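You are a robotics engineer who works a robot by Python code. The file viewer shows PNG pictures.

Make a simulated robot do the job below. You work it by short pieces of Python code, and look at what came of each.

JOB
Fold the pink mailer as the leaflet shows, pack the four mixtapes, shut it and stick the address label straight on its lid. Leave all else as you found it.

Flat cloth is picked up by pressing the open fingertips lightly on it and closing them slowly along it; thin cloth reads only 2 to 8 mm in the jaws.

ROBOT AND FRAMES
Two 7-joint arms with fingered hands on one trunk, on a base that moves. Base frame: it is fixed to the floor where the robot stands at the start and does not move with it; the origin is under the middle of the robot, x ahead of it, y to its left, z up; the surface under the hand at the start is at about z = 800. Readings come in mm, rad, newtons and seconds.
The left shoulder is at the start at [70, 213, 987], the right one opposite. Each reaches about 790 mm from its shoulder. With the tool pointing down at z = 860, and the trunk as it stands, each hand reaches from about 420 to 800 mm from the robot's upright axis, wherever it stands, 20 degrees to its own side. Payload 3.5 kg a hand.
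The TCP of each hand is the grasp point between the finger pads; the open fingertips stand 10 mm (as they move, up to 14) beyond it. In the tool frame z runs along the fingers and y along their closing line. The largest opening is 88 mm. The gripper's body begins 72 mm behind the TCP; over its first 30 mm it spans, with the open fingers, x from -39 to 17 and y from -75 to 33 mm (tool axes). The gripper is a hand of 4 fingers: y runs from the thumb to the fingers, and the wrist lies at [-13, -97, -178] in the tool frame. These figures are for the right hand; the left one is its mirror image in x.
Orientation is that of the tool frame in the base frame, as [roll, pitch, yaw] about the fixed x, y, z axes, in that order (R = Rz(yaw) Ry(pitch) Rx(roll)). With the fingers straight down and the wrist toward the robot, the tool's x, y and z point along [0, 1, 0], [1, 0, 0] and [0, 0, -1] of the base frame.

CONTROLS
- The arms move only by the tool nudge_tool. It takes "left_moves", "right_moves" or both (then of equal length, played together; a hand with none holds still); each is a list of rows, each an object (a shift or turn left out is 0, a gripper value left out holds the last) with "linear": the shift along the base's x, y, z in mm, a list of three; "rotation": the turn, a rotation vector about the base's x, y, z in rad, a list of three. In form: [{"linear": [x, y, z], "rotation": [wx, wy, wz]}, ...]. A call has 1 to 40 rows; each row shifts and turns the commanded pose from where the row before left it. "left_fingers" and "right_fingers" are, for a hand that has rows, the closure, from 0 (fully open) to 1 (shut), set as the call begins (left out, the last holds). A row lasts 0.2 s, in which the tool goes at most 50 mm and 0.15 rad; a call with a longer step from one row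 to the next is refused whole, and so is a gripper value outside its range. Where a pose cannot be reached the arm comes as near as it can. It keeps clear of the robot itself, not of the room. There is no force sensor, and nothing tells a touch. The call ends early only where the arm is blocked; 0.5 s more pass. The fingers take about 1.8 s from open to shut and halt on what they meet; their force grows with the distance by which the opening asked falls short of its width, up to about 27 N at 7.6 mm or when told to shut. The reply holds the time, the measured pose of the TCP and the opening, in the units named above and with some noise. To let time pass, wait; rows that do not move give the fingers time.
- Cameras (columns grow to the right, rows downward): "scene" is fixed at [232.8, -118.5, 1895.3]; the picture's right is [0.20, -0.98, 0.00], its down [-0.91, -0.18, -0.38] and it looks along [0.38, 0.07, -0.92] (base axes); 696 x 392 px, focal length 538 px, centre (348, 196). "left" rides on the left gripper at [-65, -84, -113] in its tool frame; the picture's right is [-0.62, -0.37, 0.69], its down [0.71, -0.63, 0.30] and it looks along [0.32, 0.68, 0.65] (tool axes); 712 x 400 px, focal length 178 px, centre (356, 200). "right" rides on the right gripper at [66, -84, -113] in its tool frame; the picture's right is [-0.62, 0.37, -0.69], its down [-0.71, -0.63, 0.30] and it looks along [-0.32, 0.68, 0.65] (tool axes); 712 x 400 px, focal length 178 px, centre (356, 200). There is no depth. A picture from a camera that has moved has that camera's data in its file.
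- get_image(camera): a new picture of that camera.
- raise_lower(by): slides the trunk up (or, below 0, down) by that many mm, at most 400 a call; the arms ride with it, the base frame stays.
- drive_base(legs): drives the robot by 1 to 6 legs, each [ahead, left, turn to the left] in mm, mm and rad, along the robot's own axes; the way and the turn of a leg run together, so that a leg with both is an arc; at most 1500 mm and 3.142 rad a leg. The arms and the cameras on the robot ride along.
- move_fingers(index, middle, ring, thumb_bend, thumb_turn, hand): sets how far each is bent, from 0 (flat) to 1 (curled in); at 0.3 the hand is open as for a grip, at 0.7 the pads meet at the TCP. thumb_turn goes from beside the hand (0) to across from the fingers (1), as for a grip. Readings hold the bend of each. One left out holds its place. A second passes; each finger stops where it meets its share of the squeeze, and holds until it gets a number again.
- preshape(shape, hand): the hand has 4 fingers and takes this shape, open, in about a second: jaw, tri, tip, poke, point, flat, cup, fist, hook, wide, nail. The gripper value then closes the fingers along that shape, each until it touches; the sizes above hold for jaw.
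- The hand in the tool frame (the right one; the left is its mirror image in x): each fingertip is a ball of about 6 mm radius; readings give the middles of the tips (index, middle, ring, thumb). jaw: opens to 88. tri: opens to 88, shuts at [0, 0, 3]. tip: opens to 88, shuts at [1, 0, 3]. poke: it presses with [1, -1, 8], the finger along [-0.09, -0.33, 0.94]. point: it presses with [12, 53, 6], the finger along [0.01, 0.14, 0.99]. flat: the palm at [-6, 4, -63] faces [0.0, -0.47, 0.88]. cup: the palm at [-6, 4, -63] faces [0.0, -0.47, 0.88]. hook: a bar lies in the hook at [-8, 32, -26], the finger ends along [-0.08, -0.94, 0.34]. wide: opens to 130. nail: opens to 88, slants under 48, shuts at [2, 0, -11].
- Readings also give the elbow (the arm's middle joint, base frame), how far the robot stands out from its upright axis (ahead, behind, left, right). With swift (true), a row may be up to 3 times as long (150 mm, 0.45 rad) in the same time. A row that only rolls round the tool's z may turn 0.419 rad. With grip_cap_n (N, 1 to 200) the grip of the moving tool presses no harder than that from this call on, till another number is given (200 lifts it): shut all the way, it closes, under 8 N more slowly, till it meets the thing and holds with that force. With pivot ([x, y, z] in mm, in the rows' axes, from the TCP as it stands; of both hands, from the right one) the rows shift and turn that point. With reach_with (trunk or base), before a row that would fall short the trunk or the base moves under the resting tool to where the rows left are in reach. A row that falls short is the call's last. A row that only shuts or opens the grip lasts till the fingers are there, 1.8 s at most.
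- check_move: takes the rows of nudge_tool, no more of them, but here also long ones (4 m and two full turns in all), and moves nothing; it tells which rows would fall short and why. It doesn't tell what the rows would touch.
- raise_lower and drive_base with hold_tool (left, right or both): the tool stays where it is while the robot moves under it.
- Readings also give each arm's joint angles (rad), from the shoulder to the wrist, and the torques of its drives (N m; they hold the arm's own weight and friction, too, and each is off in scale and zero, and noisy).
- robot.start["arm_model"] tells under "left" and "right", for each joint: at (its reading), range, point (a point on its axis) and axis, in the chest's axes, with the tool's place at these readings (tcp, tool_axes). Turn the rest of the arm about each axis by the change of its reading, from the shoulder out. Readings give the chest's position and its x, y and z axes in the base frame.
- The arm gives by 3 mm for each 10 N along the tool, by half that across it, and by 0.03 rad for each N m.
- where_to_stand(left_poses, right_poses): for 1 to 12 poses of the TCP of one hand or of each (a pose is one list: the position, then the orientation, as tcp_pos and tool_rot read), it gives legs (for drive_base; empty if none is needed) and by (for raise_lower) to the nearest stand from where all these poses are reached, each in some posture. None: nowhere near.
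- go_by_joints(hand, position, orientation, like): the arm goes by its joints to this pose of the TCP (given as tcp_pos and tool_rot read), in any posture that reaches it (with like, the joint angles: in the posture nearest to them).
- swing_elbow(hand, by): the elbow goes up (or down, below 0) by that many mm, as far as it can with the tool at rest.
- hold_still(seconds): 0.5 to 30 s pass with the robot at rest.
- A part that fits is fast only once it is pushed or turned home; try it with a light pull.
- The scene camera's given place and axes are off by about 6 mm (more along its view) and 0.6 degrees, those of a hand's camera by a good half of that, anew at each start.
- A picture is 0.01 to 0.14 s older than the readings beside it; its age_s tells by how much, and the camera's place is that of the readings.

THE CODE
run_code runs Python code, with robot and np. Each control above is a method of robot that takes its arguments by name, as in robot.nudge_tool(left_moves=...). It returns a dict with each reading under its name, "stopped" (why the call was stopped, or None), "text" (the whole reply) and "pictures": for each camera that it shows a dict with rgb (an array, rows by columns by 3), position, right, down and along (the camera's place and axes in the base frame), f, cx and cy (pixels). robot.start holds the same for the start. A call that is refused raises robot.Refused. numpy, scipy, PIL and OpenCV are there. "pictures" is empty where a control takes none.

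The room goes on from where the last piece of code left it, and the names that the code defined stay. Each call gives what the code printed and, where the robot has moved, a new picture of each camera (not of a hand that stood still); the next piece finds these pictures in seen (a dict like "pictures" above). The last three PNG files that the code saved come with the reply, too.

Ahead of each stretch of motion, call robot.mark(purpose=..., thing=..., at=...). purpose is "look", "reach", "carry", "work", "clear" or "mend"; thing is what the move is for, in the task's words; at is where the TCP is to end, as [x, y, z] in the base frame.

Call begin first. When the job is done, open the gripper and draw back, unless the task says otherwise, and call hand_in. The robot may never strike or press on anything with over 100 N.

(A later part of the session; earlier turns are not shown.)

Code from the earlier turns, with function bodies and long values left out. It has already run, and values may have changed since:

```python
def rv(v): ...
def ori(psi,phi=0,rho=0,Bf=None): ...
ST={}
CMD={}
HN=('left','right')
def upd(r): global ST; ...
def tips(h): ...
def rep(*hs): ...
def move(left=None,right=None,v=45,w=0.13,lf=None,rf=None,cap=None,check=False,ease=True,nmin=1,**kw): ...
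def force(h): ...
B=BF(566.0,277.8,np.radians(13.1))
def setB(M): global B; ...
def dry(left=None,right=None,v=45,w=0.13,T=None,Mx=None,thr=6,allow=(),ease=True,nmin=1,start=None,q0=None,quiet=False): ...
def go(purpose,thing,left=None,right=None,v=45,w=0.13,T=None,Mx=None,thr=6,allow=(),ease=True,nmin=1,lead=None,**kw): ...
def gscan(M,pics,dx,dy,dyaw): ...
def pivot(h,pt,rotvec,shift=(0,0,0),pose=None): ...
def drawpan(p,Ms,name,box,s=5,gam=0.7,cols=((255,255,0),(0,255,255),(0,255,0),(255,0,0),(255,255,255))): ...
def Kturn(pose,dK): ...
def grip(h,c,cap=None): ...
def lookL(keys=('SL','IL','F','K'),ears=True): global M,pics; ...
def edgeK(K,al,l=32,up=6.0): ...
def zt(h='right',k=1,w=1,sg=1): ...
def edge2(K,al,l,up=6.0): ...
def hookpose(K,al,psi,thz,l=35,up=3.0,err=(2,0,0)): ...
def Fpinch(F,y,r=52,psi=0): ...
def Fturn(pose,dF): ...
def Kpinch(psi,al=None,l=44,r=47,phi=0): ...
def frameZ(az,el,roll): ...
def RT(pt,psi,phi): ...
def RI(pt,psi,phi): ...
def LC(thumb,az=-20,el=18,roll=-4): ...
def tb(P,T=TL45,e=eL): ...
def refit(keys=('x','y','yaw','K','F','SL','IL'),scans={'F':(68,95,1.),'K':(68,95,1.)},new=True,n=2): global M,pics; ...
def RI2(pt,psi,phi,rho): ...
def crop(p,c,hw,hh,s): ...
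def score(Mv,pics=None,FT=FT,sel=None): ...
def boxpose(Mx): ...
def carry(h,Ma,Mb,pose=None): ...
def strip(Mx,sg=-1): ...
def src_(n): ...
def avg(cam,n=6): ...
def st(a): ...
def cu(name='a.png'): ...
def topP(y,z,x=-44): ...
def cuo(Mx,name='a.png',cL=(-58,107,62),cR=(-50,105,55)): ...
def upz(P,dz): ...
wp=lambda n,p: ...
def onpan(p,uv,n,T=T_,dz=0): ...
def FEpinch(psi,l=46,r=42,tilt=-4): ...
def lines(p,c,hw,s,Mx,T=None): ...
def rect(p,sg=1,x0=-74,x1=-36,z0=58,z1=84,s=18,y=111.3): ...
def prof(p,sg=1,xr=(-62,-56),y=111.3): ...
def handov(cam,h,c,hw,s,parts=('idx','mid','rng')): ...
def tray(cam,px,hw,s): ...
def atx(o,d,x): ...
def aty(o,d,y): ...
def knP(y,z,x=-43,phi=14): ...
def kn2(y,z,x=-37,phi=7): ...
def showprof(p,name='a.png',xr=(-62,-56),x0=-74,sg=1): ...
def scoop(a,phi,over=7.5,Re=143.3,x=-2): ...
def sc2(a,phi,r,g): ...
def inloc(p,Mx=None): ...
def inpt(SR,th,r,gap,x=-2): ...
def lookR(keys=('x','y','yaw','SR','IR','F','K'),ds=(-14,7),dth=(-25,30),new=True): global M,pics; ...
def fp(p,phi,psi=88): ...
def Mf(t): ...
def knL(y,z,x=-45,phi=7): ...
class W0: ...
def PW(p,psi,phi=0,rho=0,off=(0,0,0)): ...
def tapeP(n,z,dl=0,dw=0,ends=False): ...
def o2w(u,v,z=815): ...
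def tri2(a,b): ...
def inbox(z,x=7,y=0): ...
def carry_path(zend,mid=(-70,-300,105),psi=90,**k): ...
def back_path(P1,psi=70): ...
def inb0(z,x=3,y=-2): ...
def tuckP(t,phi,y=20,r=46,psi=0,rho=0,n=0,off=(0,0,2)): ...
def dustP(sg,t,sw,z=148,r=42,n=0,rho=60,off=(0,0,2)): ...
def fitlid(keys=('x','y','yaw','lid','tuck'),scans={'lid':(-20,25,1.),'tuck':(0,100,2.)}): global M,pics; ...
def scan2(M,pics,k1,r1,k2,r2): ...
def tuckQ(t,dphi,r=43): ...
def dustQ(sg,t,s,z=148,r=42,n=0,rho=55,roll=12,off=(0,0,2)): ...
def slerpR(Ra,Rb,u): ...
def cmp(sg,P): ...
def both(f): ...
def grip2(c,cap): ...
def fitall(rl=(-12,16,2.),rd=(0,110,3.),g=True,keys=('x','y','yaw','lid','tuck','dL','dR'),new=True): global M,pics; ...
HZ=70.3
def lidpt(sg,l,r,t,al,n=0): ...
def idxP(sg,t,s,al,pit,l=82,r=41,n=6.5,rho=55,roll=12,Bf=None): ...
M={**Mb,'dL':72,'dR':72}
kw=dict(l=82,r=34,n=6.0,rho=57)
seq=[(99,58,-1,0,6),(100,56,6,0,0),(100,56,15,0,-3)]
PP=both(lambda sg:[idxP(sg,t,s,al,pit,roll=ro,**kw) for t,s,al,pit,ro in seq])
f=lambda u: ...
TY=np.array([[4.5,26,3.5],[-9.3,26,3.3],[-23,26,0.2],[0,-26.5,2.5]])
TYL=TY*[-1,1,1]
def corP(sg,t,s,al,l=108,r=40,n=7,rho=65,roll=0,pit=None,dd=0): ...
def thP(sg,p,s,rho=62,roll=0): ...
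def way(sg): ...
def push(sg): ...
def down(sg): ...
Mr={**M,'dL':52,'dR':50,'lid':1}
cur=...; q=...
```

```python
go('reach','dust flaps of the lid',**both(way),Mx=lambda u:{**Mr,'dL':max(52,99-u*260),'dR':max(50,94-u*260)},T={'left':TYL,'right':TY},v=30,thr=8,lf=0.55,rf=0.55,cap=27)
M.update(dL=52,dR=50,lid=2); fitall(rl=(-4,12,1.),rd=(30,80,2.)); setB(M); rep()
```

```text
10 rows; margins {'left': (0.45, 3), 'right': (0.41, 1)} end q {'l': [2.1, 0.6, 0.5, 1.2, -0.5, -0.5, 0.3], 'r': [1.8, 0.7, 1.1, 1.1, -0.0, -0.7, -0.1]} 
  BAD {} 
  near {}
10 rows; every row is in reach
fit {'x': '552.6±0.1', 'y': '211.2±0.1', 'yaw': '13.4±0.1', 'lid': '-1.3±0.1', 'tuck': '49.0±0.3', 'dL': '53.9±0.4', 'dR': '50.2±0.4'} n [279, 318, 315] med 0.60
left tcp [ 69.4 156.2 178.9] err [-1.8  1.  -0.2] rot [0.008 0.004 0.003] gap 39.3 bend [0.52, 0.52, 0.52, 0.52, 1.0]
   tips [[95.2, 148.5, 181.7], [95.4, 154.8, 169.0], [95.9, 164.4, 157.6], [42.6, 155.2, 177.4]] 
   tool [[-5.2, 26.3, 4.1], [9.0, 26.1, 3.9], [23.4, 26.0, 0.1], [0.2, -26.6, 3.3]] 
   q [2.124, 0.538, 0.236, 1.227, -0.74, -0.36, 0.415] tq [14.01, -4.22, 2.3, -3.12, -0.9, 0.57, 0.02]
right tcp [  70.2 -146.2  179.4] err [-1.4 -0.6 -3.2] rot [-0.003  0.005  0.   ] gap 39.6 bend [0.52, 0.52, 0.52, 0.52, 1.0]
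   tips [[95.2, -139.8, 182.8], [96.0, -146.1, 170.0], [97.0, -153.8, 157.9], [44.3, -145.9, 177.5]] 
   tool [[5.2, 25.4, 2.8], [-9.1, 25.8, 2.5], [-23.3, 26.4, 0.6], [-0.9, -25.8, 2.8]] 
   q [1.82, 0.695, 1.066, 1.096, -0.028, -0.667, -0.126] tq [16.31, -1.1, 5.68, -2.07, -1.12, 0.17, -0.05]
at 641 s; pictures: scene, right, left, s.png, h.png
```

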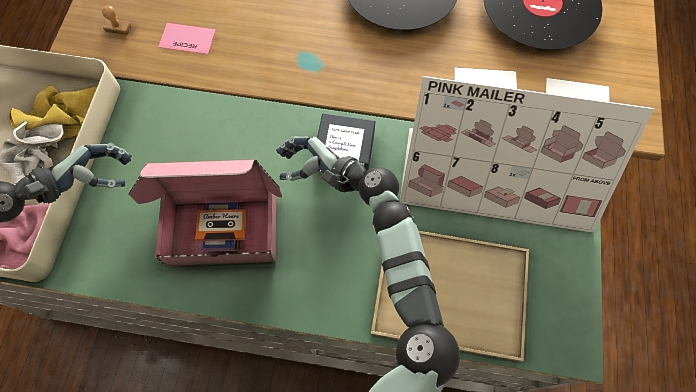

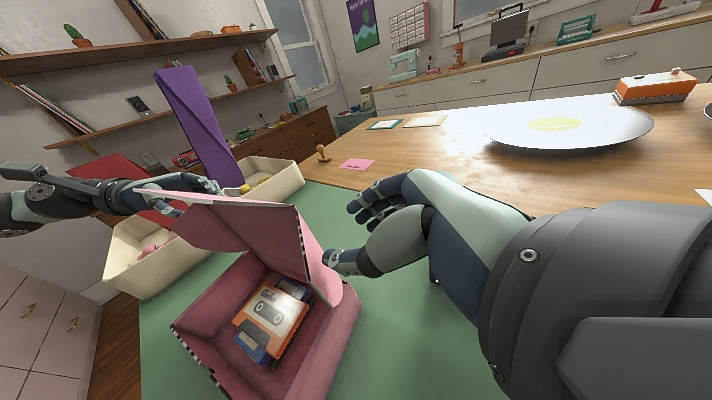

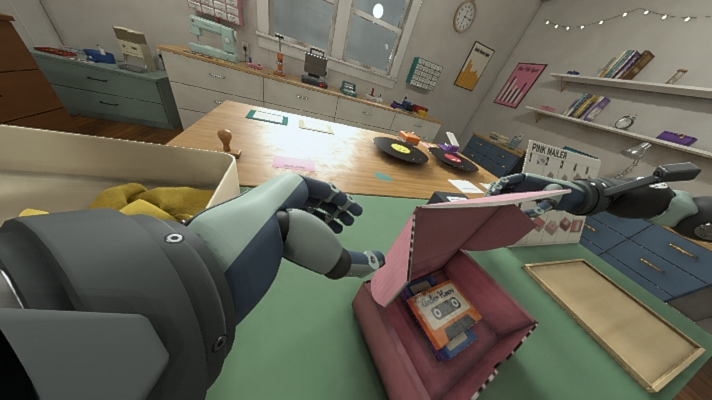

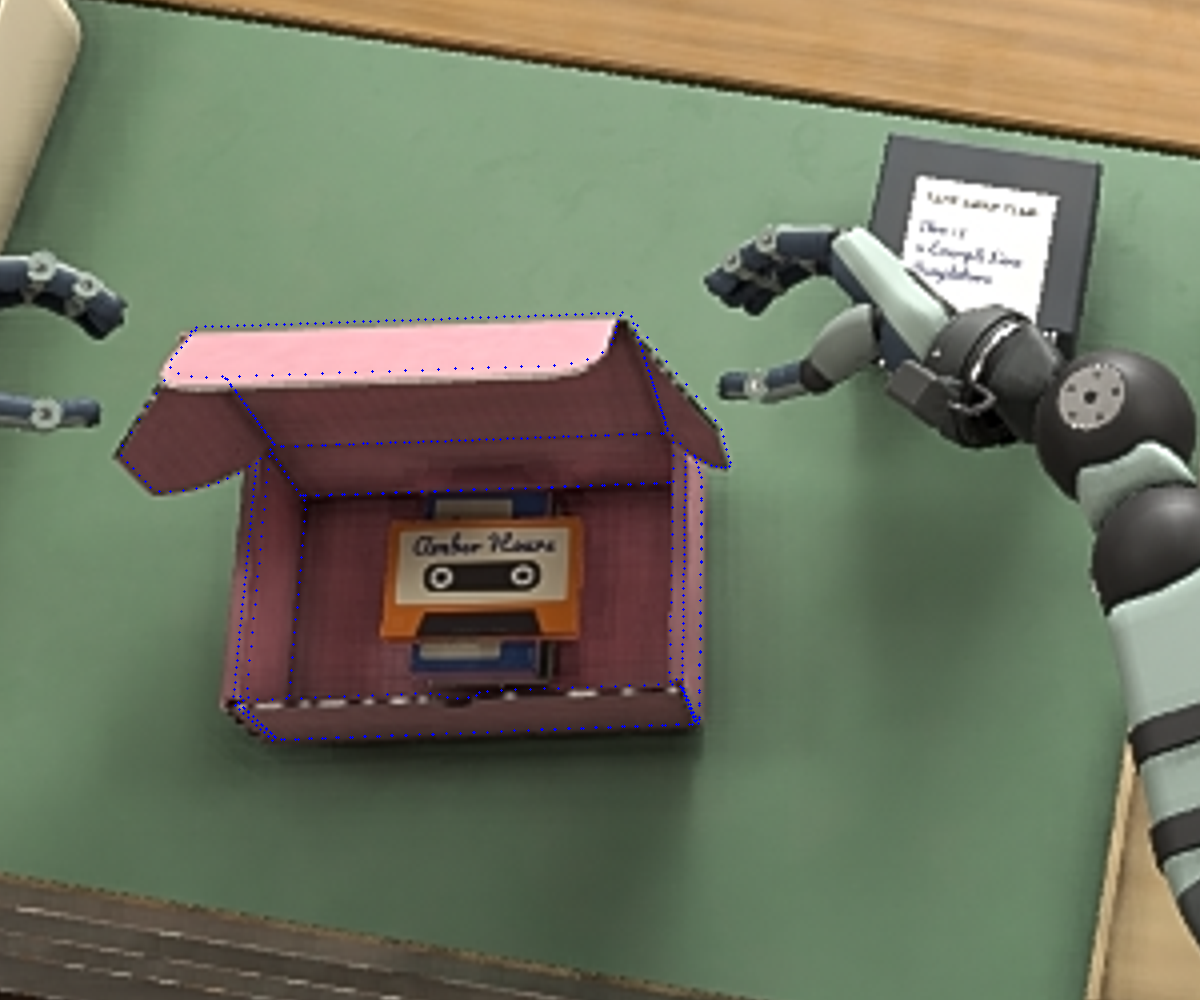

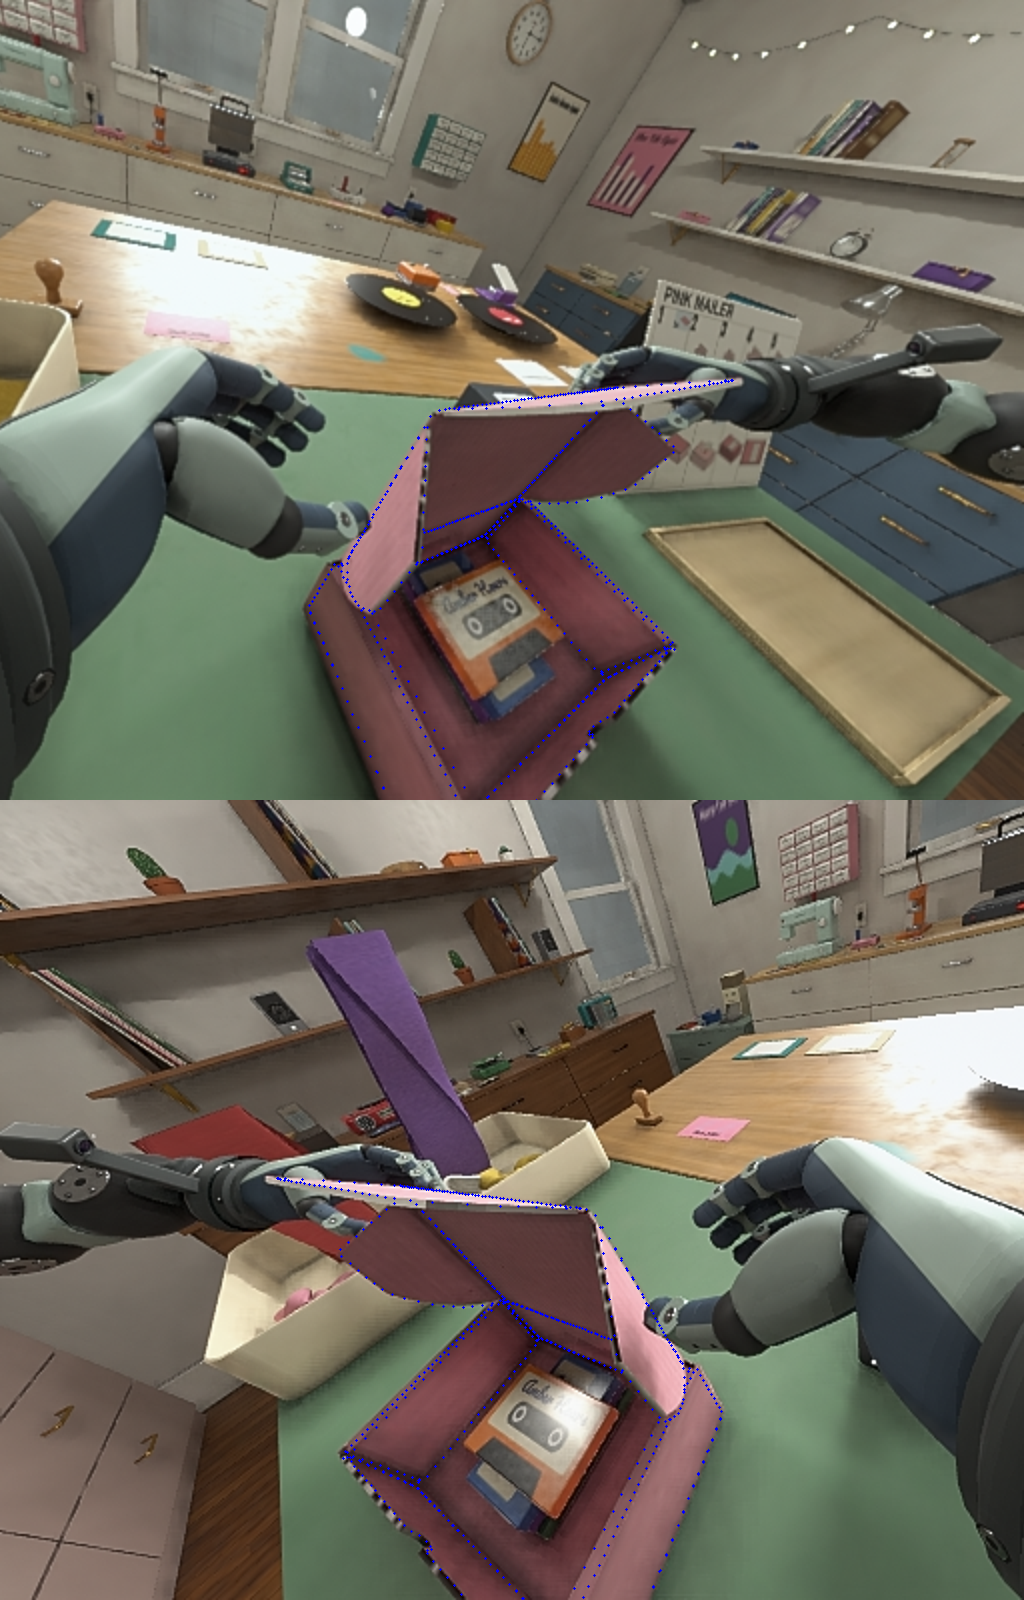

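```python
M['y']=212.5; M['lid']=0; setB(M)
OFF={1:np.array([1.5,0,0.5]),-1:np.array([1.5,0,3.5])}
def push(sg): return [corP(sg,50,-7,0,l=105,n=9),corP(sg,75,-12,0,l=105),corP(sg,98,-15,0,l=105,r=42)]
go('work','dust flaps of the lid',**both(push),Mx=lambda u:{**M,'dL':max(52,98*u),'dR':max(50,98*u)},v=11,thr=8)
M.update(dL=97,dR=97); fitall(rl=(-4,12,1.),rd=(70,115,2.)); setB(M); rep()
```

```text
7 rows; margins {'left': (0.71, 5), 'right': (0.96, 7)} end q {'l': [2.0, 0.5, 0.4, 1.1, -0.7, -0.5, 0.4], 'r': [1.8, 0.6, 1.1, 1.0, -0.1, -0.8, -0.1]} 
  BAD {} 
  near {'l.thumb/dL': (-8, 4), 'r.thumb/dR': (-7, 5), 'r.idx/lid': (1, 7), 'l.idx/lid': (2, 7), 'l.mid/lid': (3, 7), 'r.mid/lid': (3, 7), 'l.rng/lid': (5, 7)}
7 rows; every row is in reach
fit {'x': '545.6±0.1', 'y': '209.3±0.1', 'yaw': '13.5±0.1', 'lid': '1.3±0.1', 'tuck': '48.2±0.2', 'dL': '101.1±0.4', 'dR': '101.8±0.4'} n [322, 281, 355] med 0.55
left tcp [ 62.6 100.5 175.6] err [ 1.3  1.6 -1.3] rot [ 0.006 -0.004  0.004] gap 39.6 bend [0.52, 0.52, 0.52, 0.51, 1.0]
   tips [[86.5, 88.0, 178.6], [87.9, 94.1, 165.9], [90.3, 103.4, 154.5], [35.2, 105.6, 175.0]] 
   tool [[-5.2, 26.3, 4.1], [9.0, 26.1, 3.9], [23.4, 26.0, 0.1], [-0.4, -27.8, 2.1]] 
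   q [2.028, 0.457, 0.332, 1.122, -0.81, -0.473, 0.422] tq [13.81, -5.74, 3.02, -2.91, -1.19, 0.48, 0.09]
right tcp [ 60.1 -96.3 175.5] err [-1.1 -0.3 -4.4] rot [-0.002  0.005 -0.001] gap 40.3 bend [0.52, 0.52, 0.52, 0.51, 1.0]
   tips [[83.4, -85.1, 178.9], [85.4, -91.2, 166.1], [87.9, -98.5, 154.0], [32.5, -101.5, 174.0]] 
   tool [[5.2, 25.4, 2.8], [-9.1, 25.8, 2.5], [-23.3, 26.4, 0.6], [-0.6, -28.0, 2.5]] 
   q [1.78, 0.593, 1.087, 1.021, -0.075, -0.813, -0.143] tq [16.47, -2.42, 6.21, -1.79, -1.41, -0.05, 0.05]
at 643 s; pictures: scene, right, left, s.png, h.png
```

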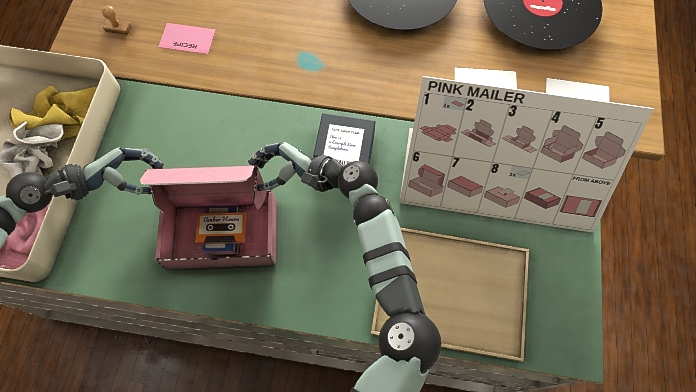

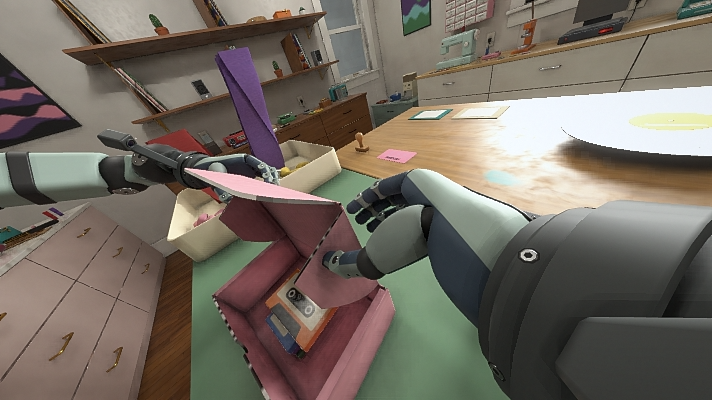

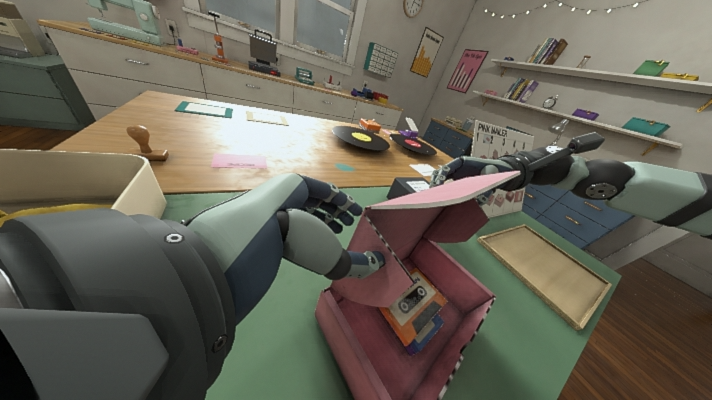

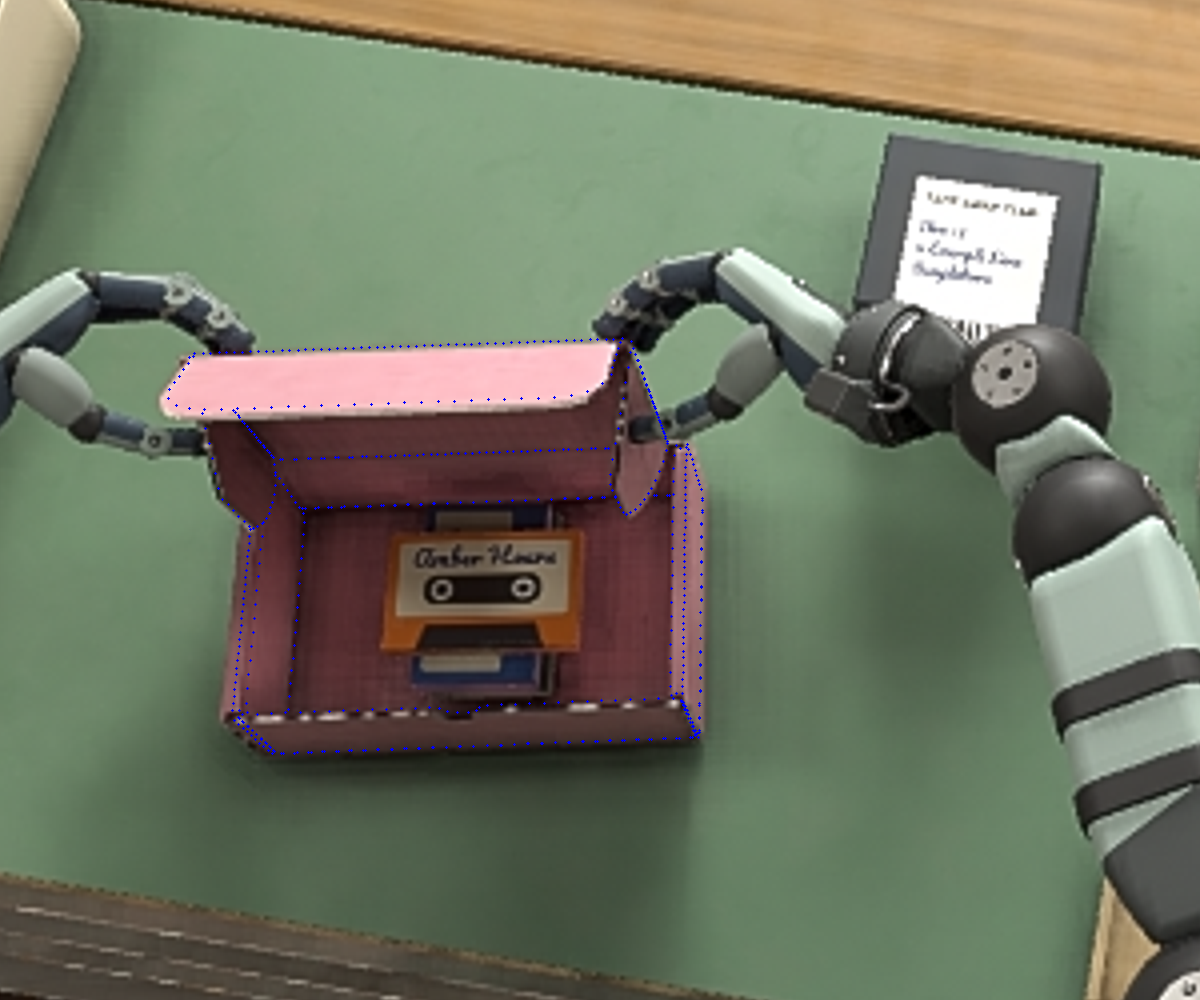

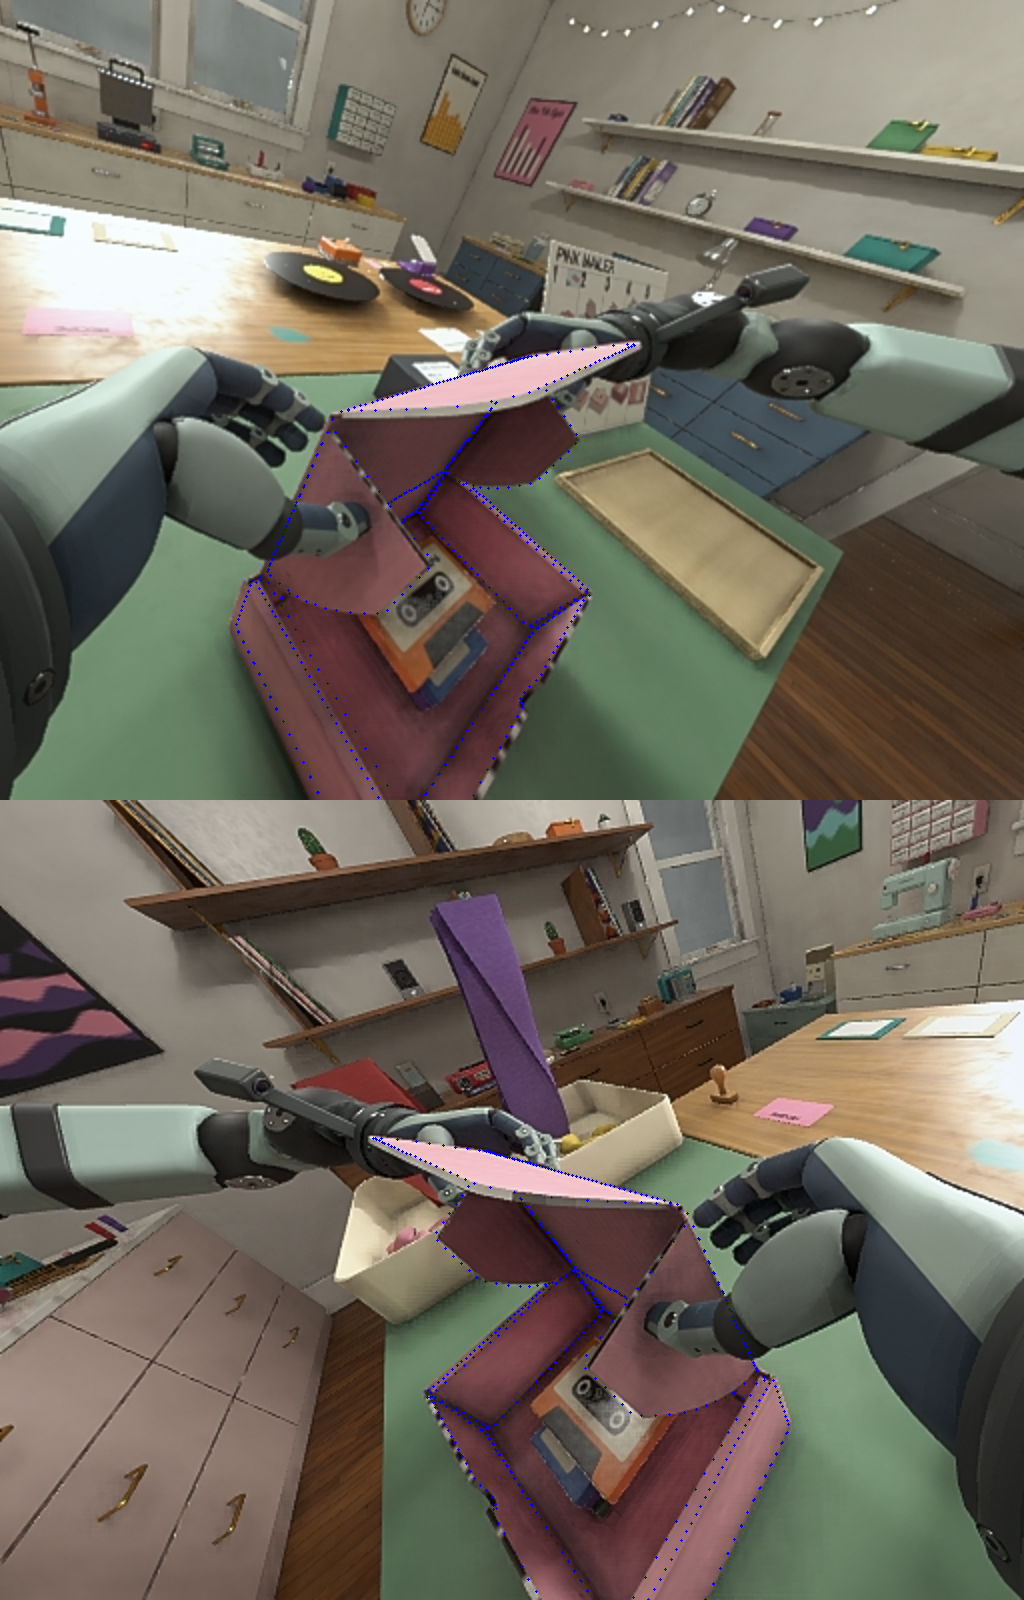

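```python
M['y']=211.2; setB(M)
def down1(sg): return [corP(sg,96,-15,al,l=l,r=r,pit=0.8*al) for al,l,r in ((1.3,104,44),(10,97,45),(20,91,45),(30,87,45))]
go('work','lid of the mailer',**both(down1),Mx=lambda u:{**M,'dL':98,'dR':98,'lid':max(1,u*1.2-0.2)*30 if False else max(1,(u*1.25-0.25)*30)},v=9,w=0.07,thr=8)
M.update(lid=25); fitall(rl=(0,40,1.),rd=(75,115,2.)); setB(M); rep(); print(force('left')[0],force('right')[0])
```

```text
9 rows; margins {'left': (0.6, 8), 'right': (1.0, 1)} end q {'l': [2.0, 0.6, 0.3, 1.5, -0.9, -0.2, -0.3], 'r': [1.7, 0.8, 1.0, 1.4, -0.4, -0.5, -0.5]} 
  BAD {} 
  near {'l.idx/lid': (-3, 7), 'r.idx/lid': (-3, 8), 'l.mid/lid': (-3, 8), 'l.thumb/dL': (-2, 1), 'r.mid/lid': (-2, 8), 'r.thumb/dR': (-1, 1), 'l.rng/lid': (-1, 8), 'r.rng/lid': (0, 8), 'l.rng/dL': (0, 8), 'r.rng/dR': (1, 8), 'r.mid/dR': (4, 2), 'l.mid/dL': (4, 7)}
9 rows; every row is in reach
fit {'x': '545.4±0.1', 'y': '210.5±0.1', 'yaw': '12.9±0.1', 'lid': '24.0±0.1', 'tuck': '49.1±0.4', 'dL': '89.8±1.2', 'dR': '94.9±0.8'} n [220, 103, 142] med 0.54
left tcp [  8.4 102.  134. ] err [-1.5  2.6 -1. ] rot [0.004 0.002 0.009] gap 39.2 bend [0.5, 0.52, 0.52, 0.54, 1.0]
   tips [[30.1, 89.8, 147.0], [35.6, 96.0, 135.2], [42.2, 105.4, 125.8], [-16.1, 105.7, 121.7]] 
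   tool [[-5.4, 27.3, 3.8], [9.0, 26.1, 3.9], [23.4, 26.0, 0.1], [-0.1, -27.5, 3.4]] 
   q [2.073, 0.515, 0.169, 1.524, -0.997, -0.075, -0.19] tq [11.46, -5.21, 2.28, -2.02, -0.99, 0.02, 0.02]
right tcp [ 11.5 -98.1 133.8] err [-0.4 -0.3 -4.2] rot [-0.004  0.004  0.001] gap 40.4 bend [0.51, 0.52, 0.52, 0.52, 1.0]
   tips [[33.2, -87.0, 146.7], [38.4, -92.7, 135.5], [45.7, -99.9, 125.5], [-12.1, -103.9, 122.4]] 
   tool [[4.5, 27.1, 2.3], [-9.1, 25.8, 2.5], [-23.3, 26.4, 0.6], [-0.2, -26.8, 1.8]] 
   q [1.733, 0.812, 0.997, 1.435, -0.356, -0.485, -0.545] tq [13.03, -1.07, 5.54, -0.5, -1.05, -0.19, -0.1]
[-0.8  5.1  4.5] [1.3 0.1 1.1]
at 646 s; pictures: scene, right, left, s.png, h.png
```

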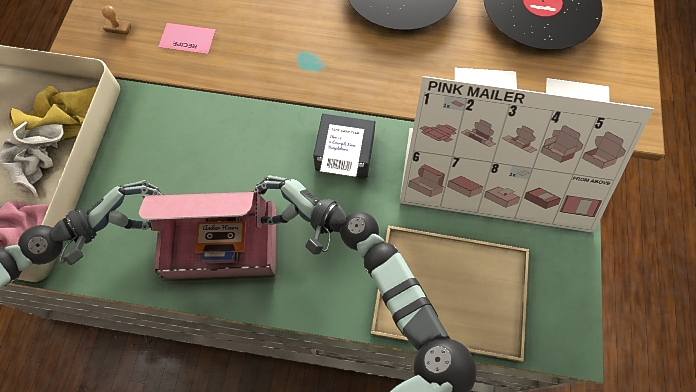

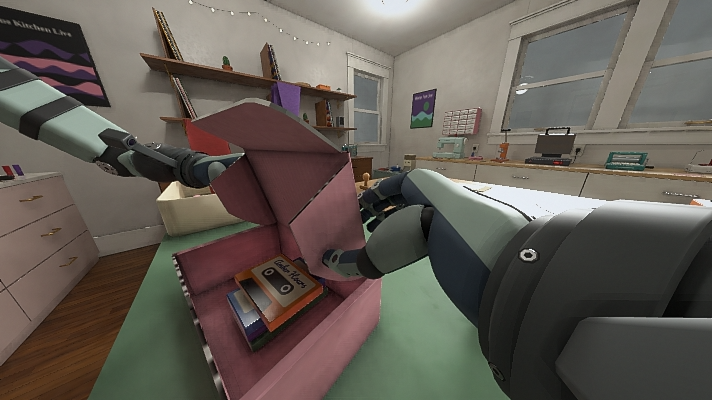

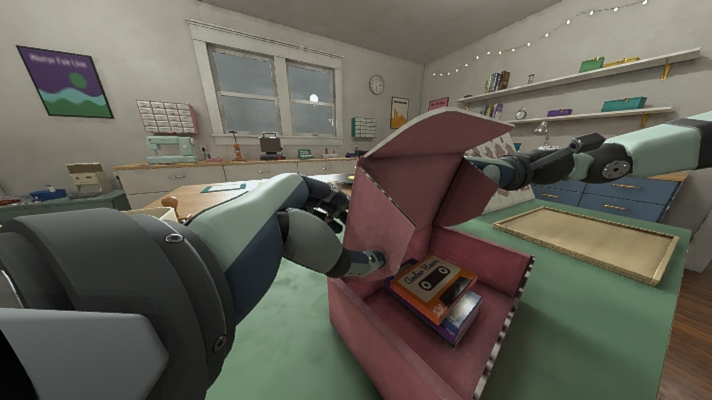

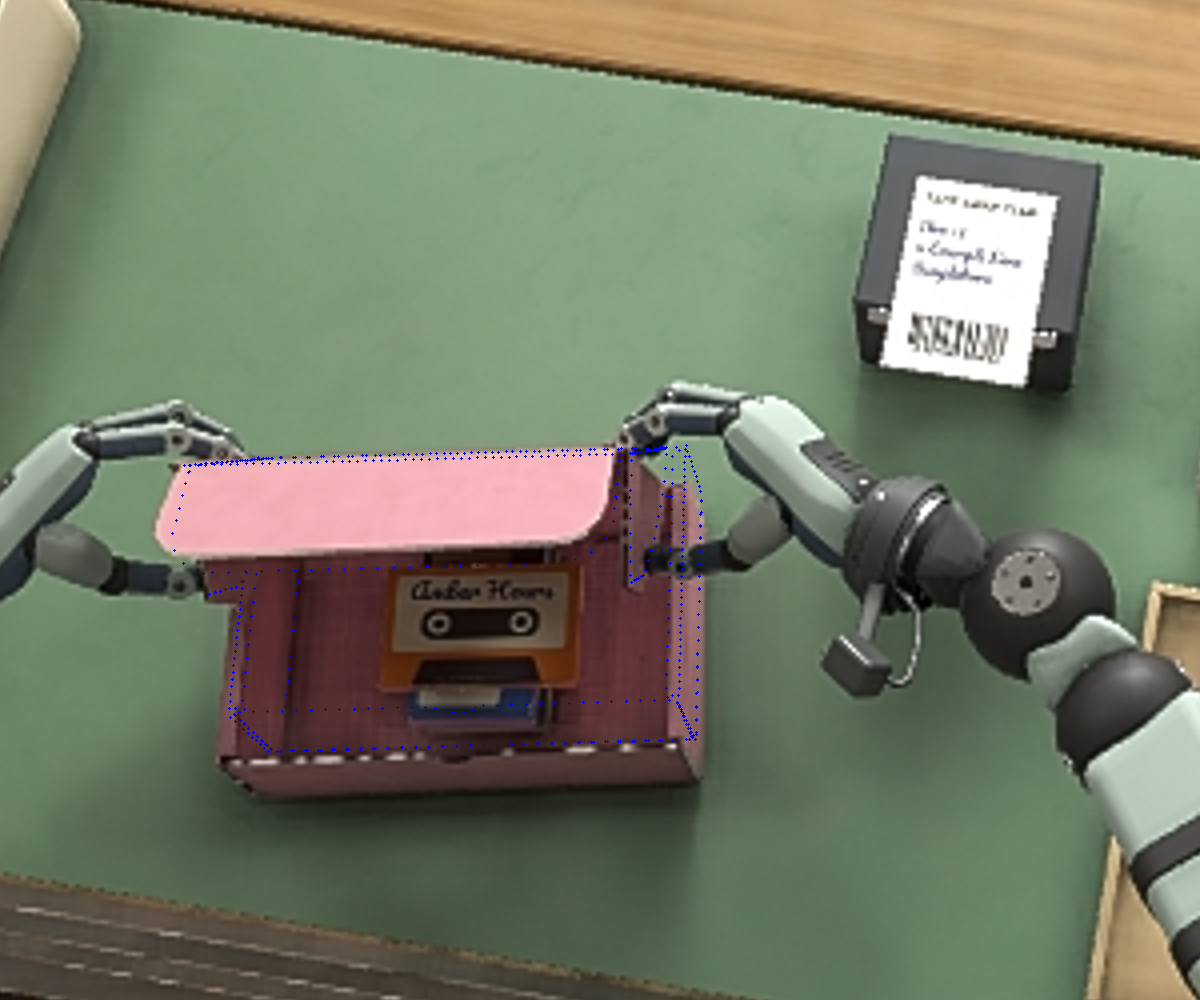

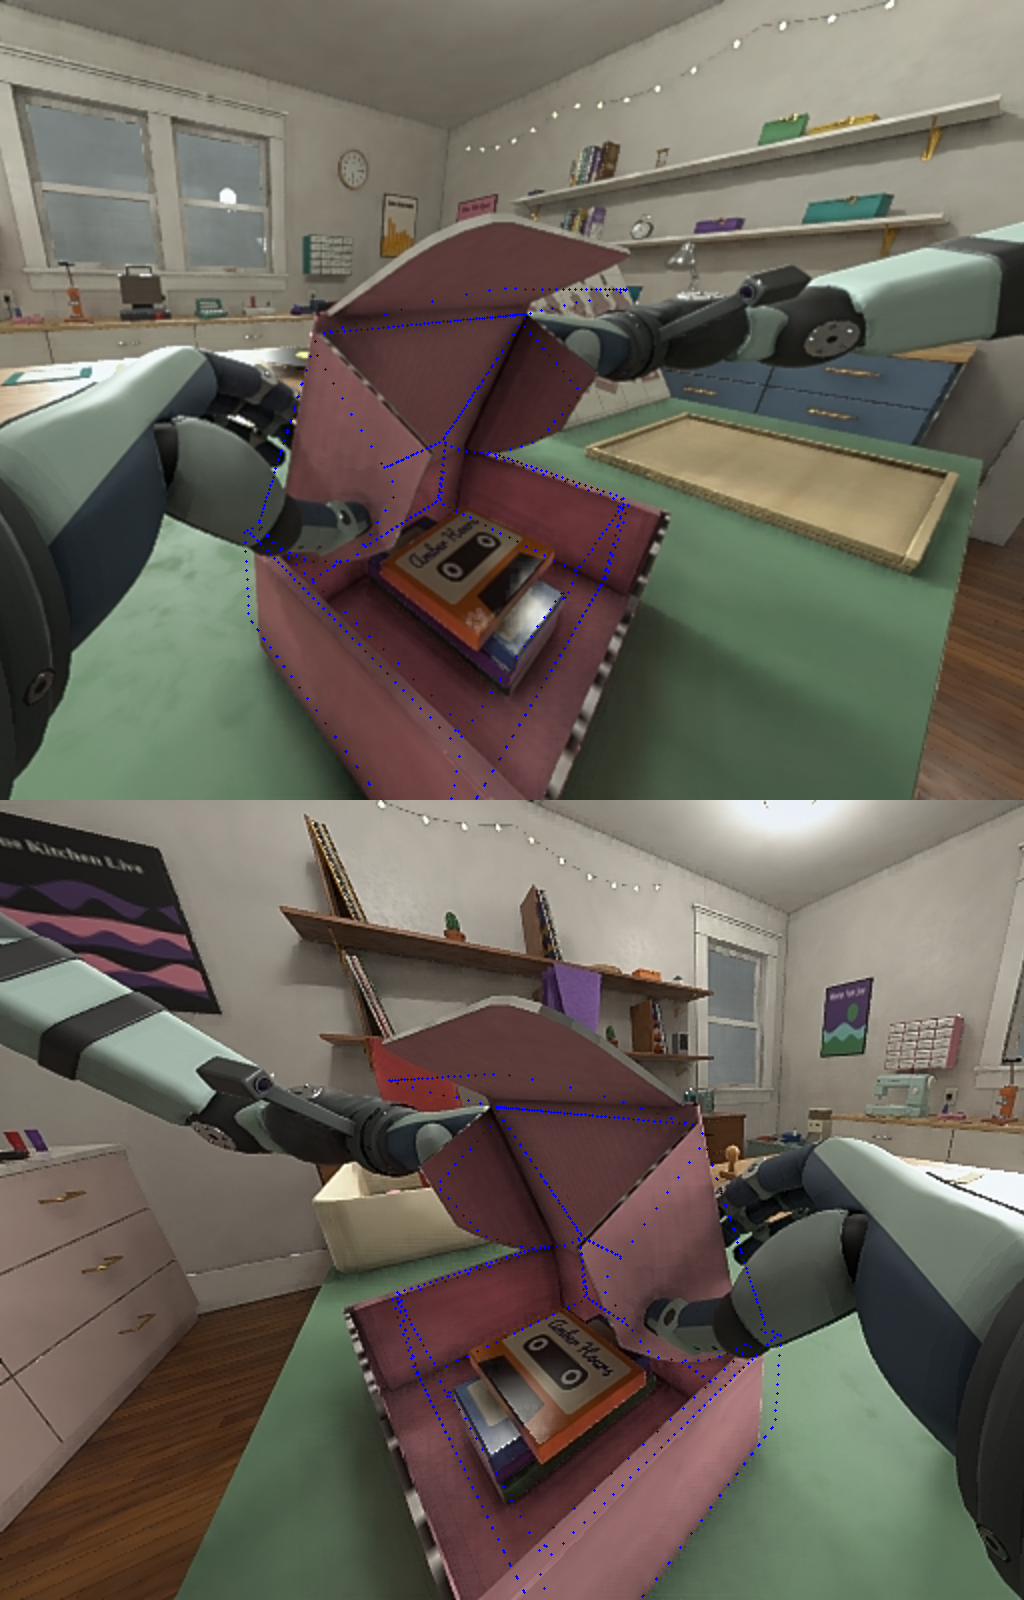

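```python
M.update(x=521,y=206,lid=13,tuck=48,dL=96,dR=96); fitall(rl=(4,24,1.),rd=(80,110,2.),new=False,keys=('x','y','yaw','K','lid','tuck','dL','dR')); setB(M); rep()
def lidc(p,al=None):
    a=np.radians(M['lid']+M['K']-90 if al is None else al); q=B.l(p); u=68.5-q[...,0]; w=q[...,2]-HZ
    return np.stack([u*np.sin(a)+w*np.cos(a),u*np.cos(a)-w*np.sin(a),q[...,1]],-1).round(1)
for h in HN: print(lidc(tips(h)).tolist())
```

```text
fit {'x': '524.8±0.1', 'y': '206.1±0.1', 'yaw': '13.4±0.0', 'K': '90.1±0.2', 'lid': '15.1±0.3', 'tuck': '46.1±0.2', 'dL': '94.2±0.5', 'dR': '94.4±0.5'} n [241, 314, 423] med 0.55
left tcp [ 30.5 101.4 134. ] err [-1.4  2.7 -1. ] rot [0.004 0.002 0.009] gap 39.2 bend [0.5, 0.52, 0.52, 0.54, 1.0]
   tips [[52.1, 89.0, 147.0], [57.7, 95.2, 135.2], [64.4, 104.5, 125.8], [6.0, 105.3, 121.7]] 
   tool [[-5.4, 27.3, 3.8], [9.0, 26.1, 3.9], [23.4, 26.0, 0.1], [-0.1, -27.5, 3.4]] 
   q [2.073, 0.515, 0.169, 1.524, -0.997, -0.075, -0.19] tq [11.46, -5.21, 2.28, -2.02, -0.99, 0.02, 0.02]
right tcp [ 31.7 -98.7 133.8] err [-0.4 -0.3 -4.2] rot [-0.004  0.004  0.001] gap 40.4 bend [0.51, 0.52, 0.52, 0.52, 1.0]
   tips [[53.4, -87.8, 146.7], [58.6, -93.5, 135.5], [65.8, -100.9, 125.5], [8.0, -104.3, 122.4]] 
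   tool [[4.5, 27.1, 2.3], [-9.1, 25.8, 2.5], [-23.3, 26.4, 0.6], [-0.2, -26.8, 1.8]] 
   q [1.733, 0.812, 0.997, 1.435, -0.356, -0.485, -0.545] tq [13.03, -1.07, 5.54, -0.5, -1.05, -0.19, -0.1]
[[78.4, -4.2, 89.0], [65.5, -6.5, 95.2], [54.6, -10.5, 104.5], [65.9, 46.9, 105.3]]
[[77.7, -5.4, -87.8], [65.5, -7.5, -93.5], [54.0, -11.8, -100.9], [66.1, 44.8, -104.3]]
at 646 s; pictures: s.png, h.png
```

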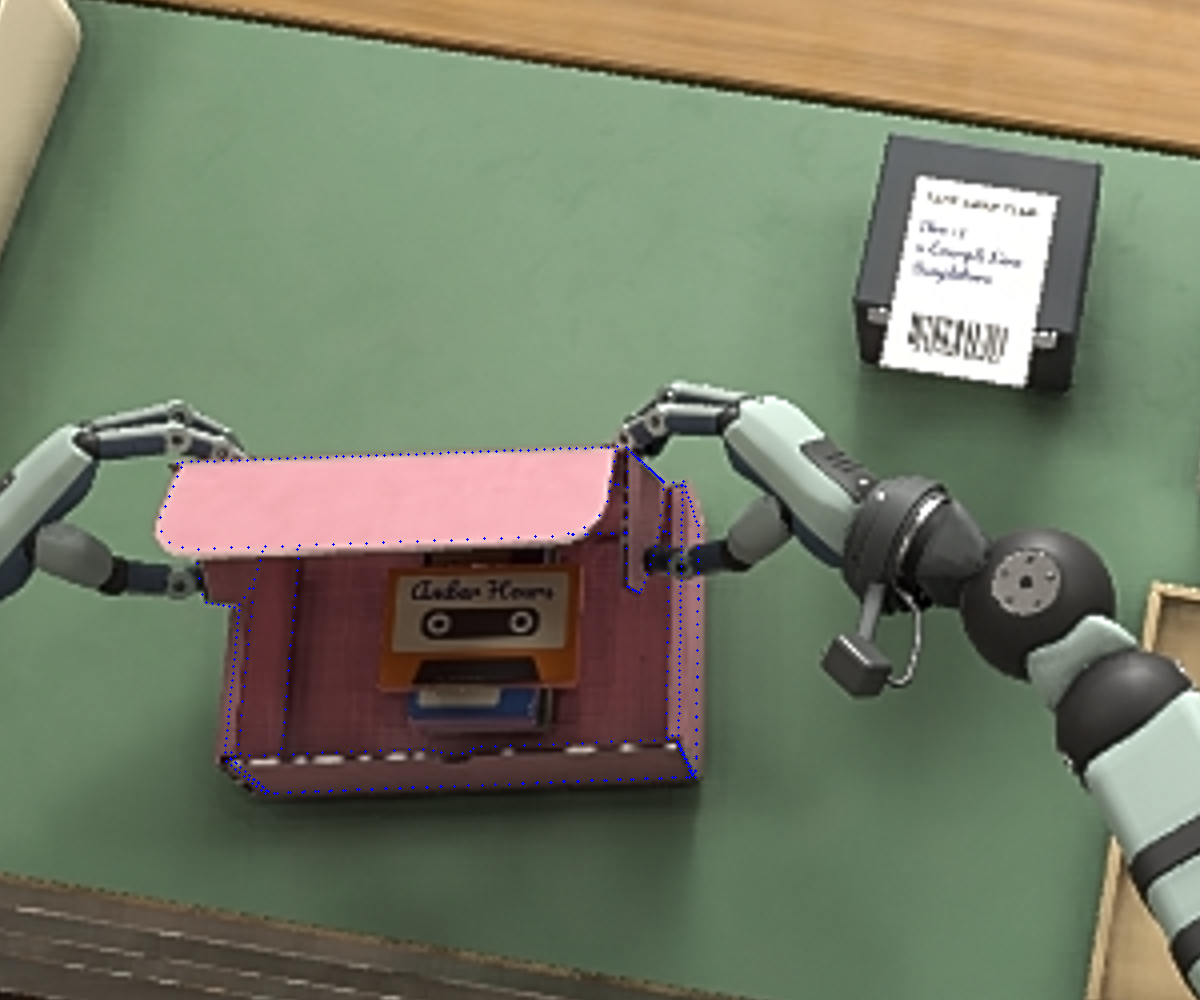

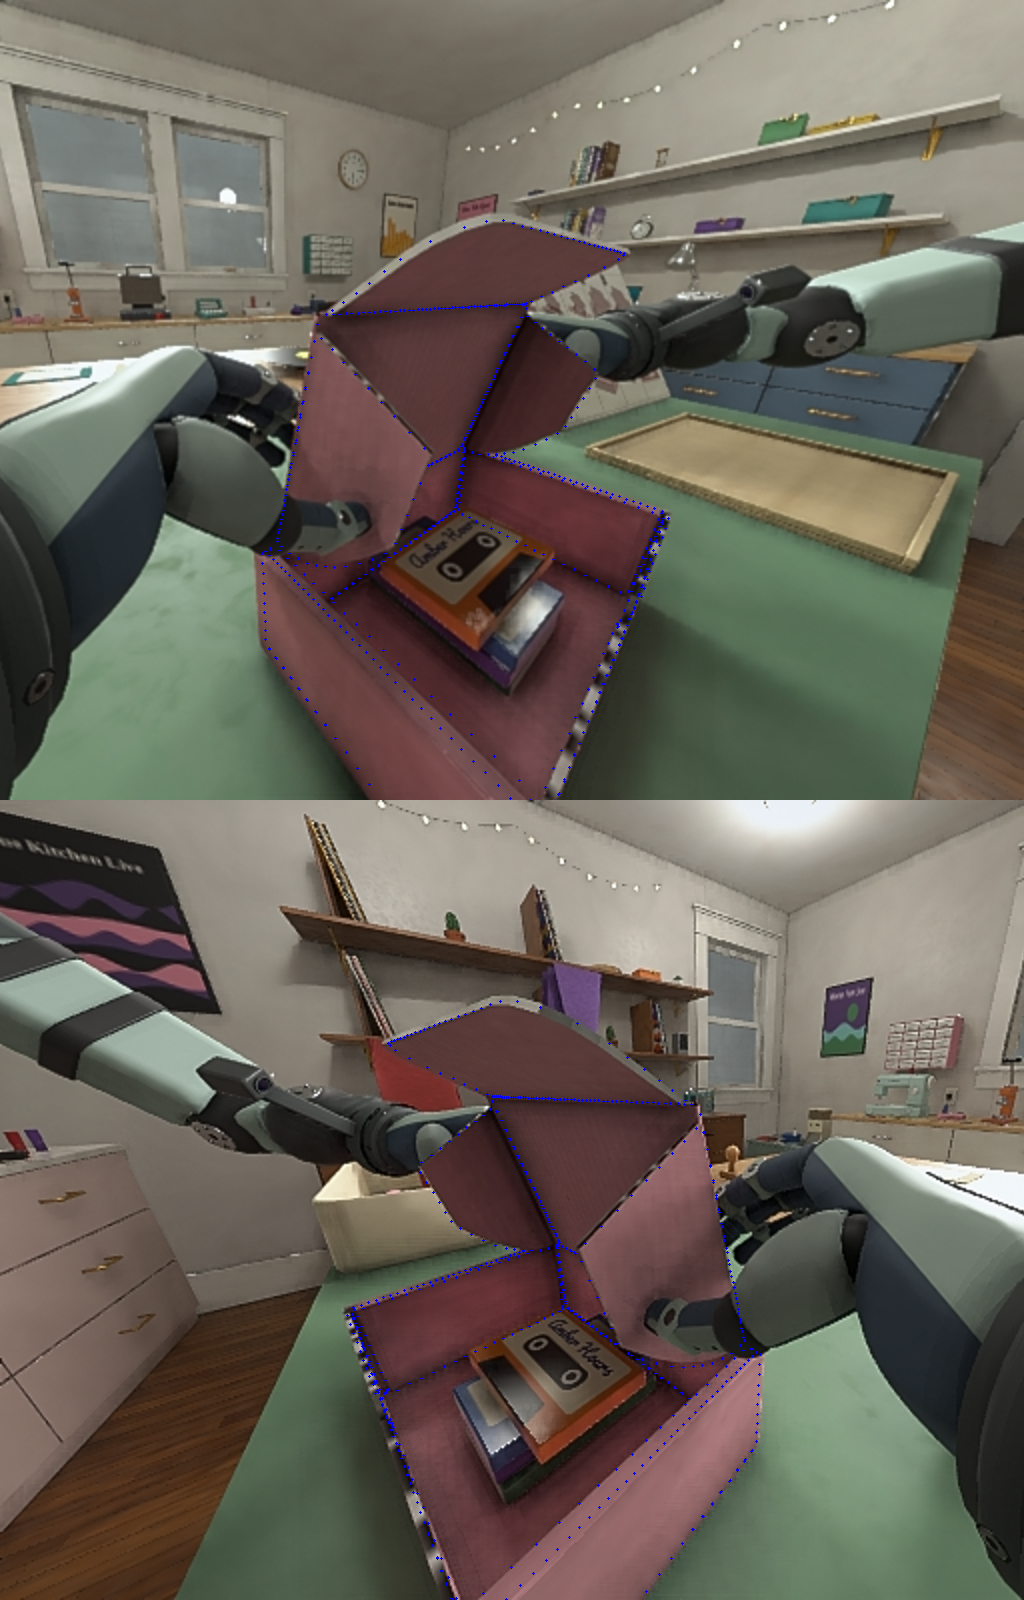

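```python
def up1(sg): return [corP(sg,t,s,al,l=l,r=r,pit=p,rho=rho) for t,s,al,l,r,p,rho in ((88,-15,6,70,42,26,65),(80,-17,2,93,33,40,62),(95,-20,2,110,32,53,60))]
def down2(sg): return [corP(sg,96,-20,al,l=l,r=r,pit=p,rho=60) for al,l,r,p in ((6,103,34,56),(16,101,35,64),(30,100,37,72))]
def down3(sg): return [corP(sg,95,-18,al,l=l,r=r,pit=p,rho=58) for al,l,r,p in ((44,98,41,66),(57,98,44,60))]
for P,al in zip(up1(-1)+down2(-1)+down3(-1),(6,2,2,6,16,30,44,57)): print(al,lidc(P[0]+TY@P[1].T,al).tolist())
ok,q,cur=dry(**both(up1),Mx=lambda u:{**M,'lid':max(3,15-40*u),'dL':88,'dR':88},v=16,w=0.1,thr=8)
ok,q,cur=dry(**both(down2),Mx=lambda u:{**M,'lid':3+27*u},v=10,start=cur,q0=q,thr=8)
ok,q,cur=dry(**both(down3),Mx=lambda u:{**M,'lid':30+27*u},v=10,start=cur,q0=q,thr=8)
move(**both(lambda sg:up1(sg)+down2(sg)+down3(sg)),check=True)
```

```text
6 [[90.5, -4.0, -93.2], [79.4, -9.7, -99.0], [69.7, -15.6, -107.3], [70.0, 41.7, -109.5]]
2 [[126.1, -5.4, -95.4], [117.8, -14.4, -101.8], [111.1, -23.1, -110.5], [93.0, 31.3, -113.6]]
2 [[149.6, 4.8, -84.3], [144.1, -6.0, -90.9], [140.1, -16.0, -99.9], [110.0, 32.5, -105.2]]
6 [[142.2, 6.1, -83.5], [136.4, -4.5, -90.2], [132.3, -14.5, -99.1], [103.0, 34.5, -104.4]]
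16 [[139.1, 5.8, -83.4], [133.0, -4.7, -90.1], [128.5, -14.5, -99.0], [101.0, 35.5, -104.3]]
30 [[134.8, 3.9, -83.2], [127.6, -5.8, -89.9], [122.2, -15.1, -98.8], [100.0, 37.5, -104.1]]
44 [[119.4, -2.7, -85.1], [109.5, -9.2, -92.2], [101.4, -15.7, -101.6], [98.0, 41.5, -104.4]]
57 [[103.8, -4.2, -84.8], [92.4, -7.2, -92.0], [82.6, -10.7, -101.4], [98.0, 44.4, -104.1]]
8 rows; margins {'left': (0.49, 1), 'right': (0.94, 8)} end q {'l': [2.1, 0.6, 0.4, 1.5, -0.9, -0.1, -0.7], 'r': [1.8, 0.8, 1.0, 1.4, -0.5, -0.4, -0.9]} 
  BAD {} 
  near {'l.thumb/dL': (-6, 1), 'r.thumb/dR': (-5, 8), 'l.idx/lid': (-3, 1), 'r.idx/lid': (-2, 1), 'l.mid/lid': (1, 1), 'r.mid/lid': (1, 1), 'l.idx/tuck': (1, 6), 'l.idx/dL': (2, 3), 'r.idx/tuck': (2, 5), 'r.idx/dR': (3, 2), 'l.mid/dL': (4, 1), 'r.mid/dR': (4, 1)}
8 rows; margins {'left': (0.48, 7), 'right': (0.69, 8)} end q {'l': [1.9, 0.8, 0.6, 1.7, -1.0, -0.1, -1.4], 'r': [1.7, 0.9, 0.9, 1.6, -0.8, -0.4, -1.3]} 
  BAD {} 
  near {'l.idx/tuck': (-7, 6), 'r.idx/tuck': (-7, 7), 'l.thumb/dL': (-4, 1), 'l.idx/lid': (-4, 8), 'r.thumb/dR': (-3, 2), 'l.mid/lid': (-3, 7), 'r.idx/lid': (-3, 8), 'r.mid/lid': (-2, 7), 'l.mid/tuck': (-1, 7), 'r.mid/tuck': (-1, 7)}
7 rows; margins {'left': (0.52, 1), 'right': (0.7, 1)} end q {'l': [1.7, 0.9, 0.7, 1.8, -0.8, -0.1, -1.4], 'r': [1.6, 0.9, 0.9, 1.7, -0.7, -0.3, -1.3]} 
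  BAD {} 
  near {'l.idx/lid': (-5, 1), 'l.idx/tuck': (-4, 1), 'l.thumb/dL': (-4, 1), 'r.idx/lid': (-3, 1), 'r.idx/tuck': (-3, 1), 'r.thumb/dR': (-2, 1), 'l.mid/lid': (-1, 6), 'r.mid/lid': (1, 6), 'l.rng/lid': (3, 6), 'l.rng/dL': (4, 6), 'l.mid/dL': (5, 6), 'l.thumb/TL': (5, 7)}
10 rows; every row is in reach
at 646 s; pictures: scene
```

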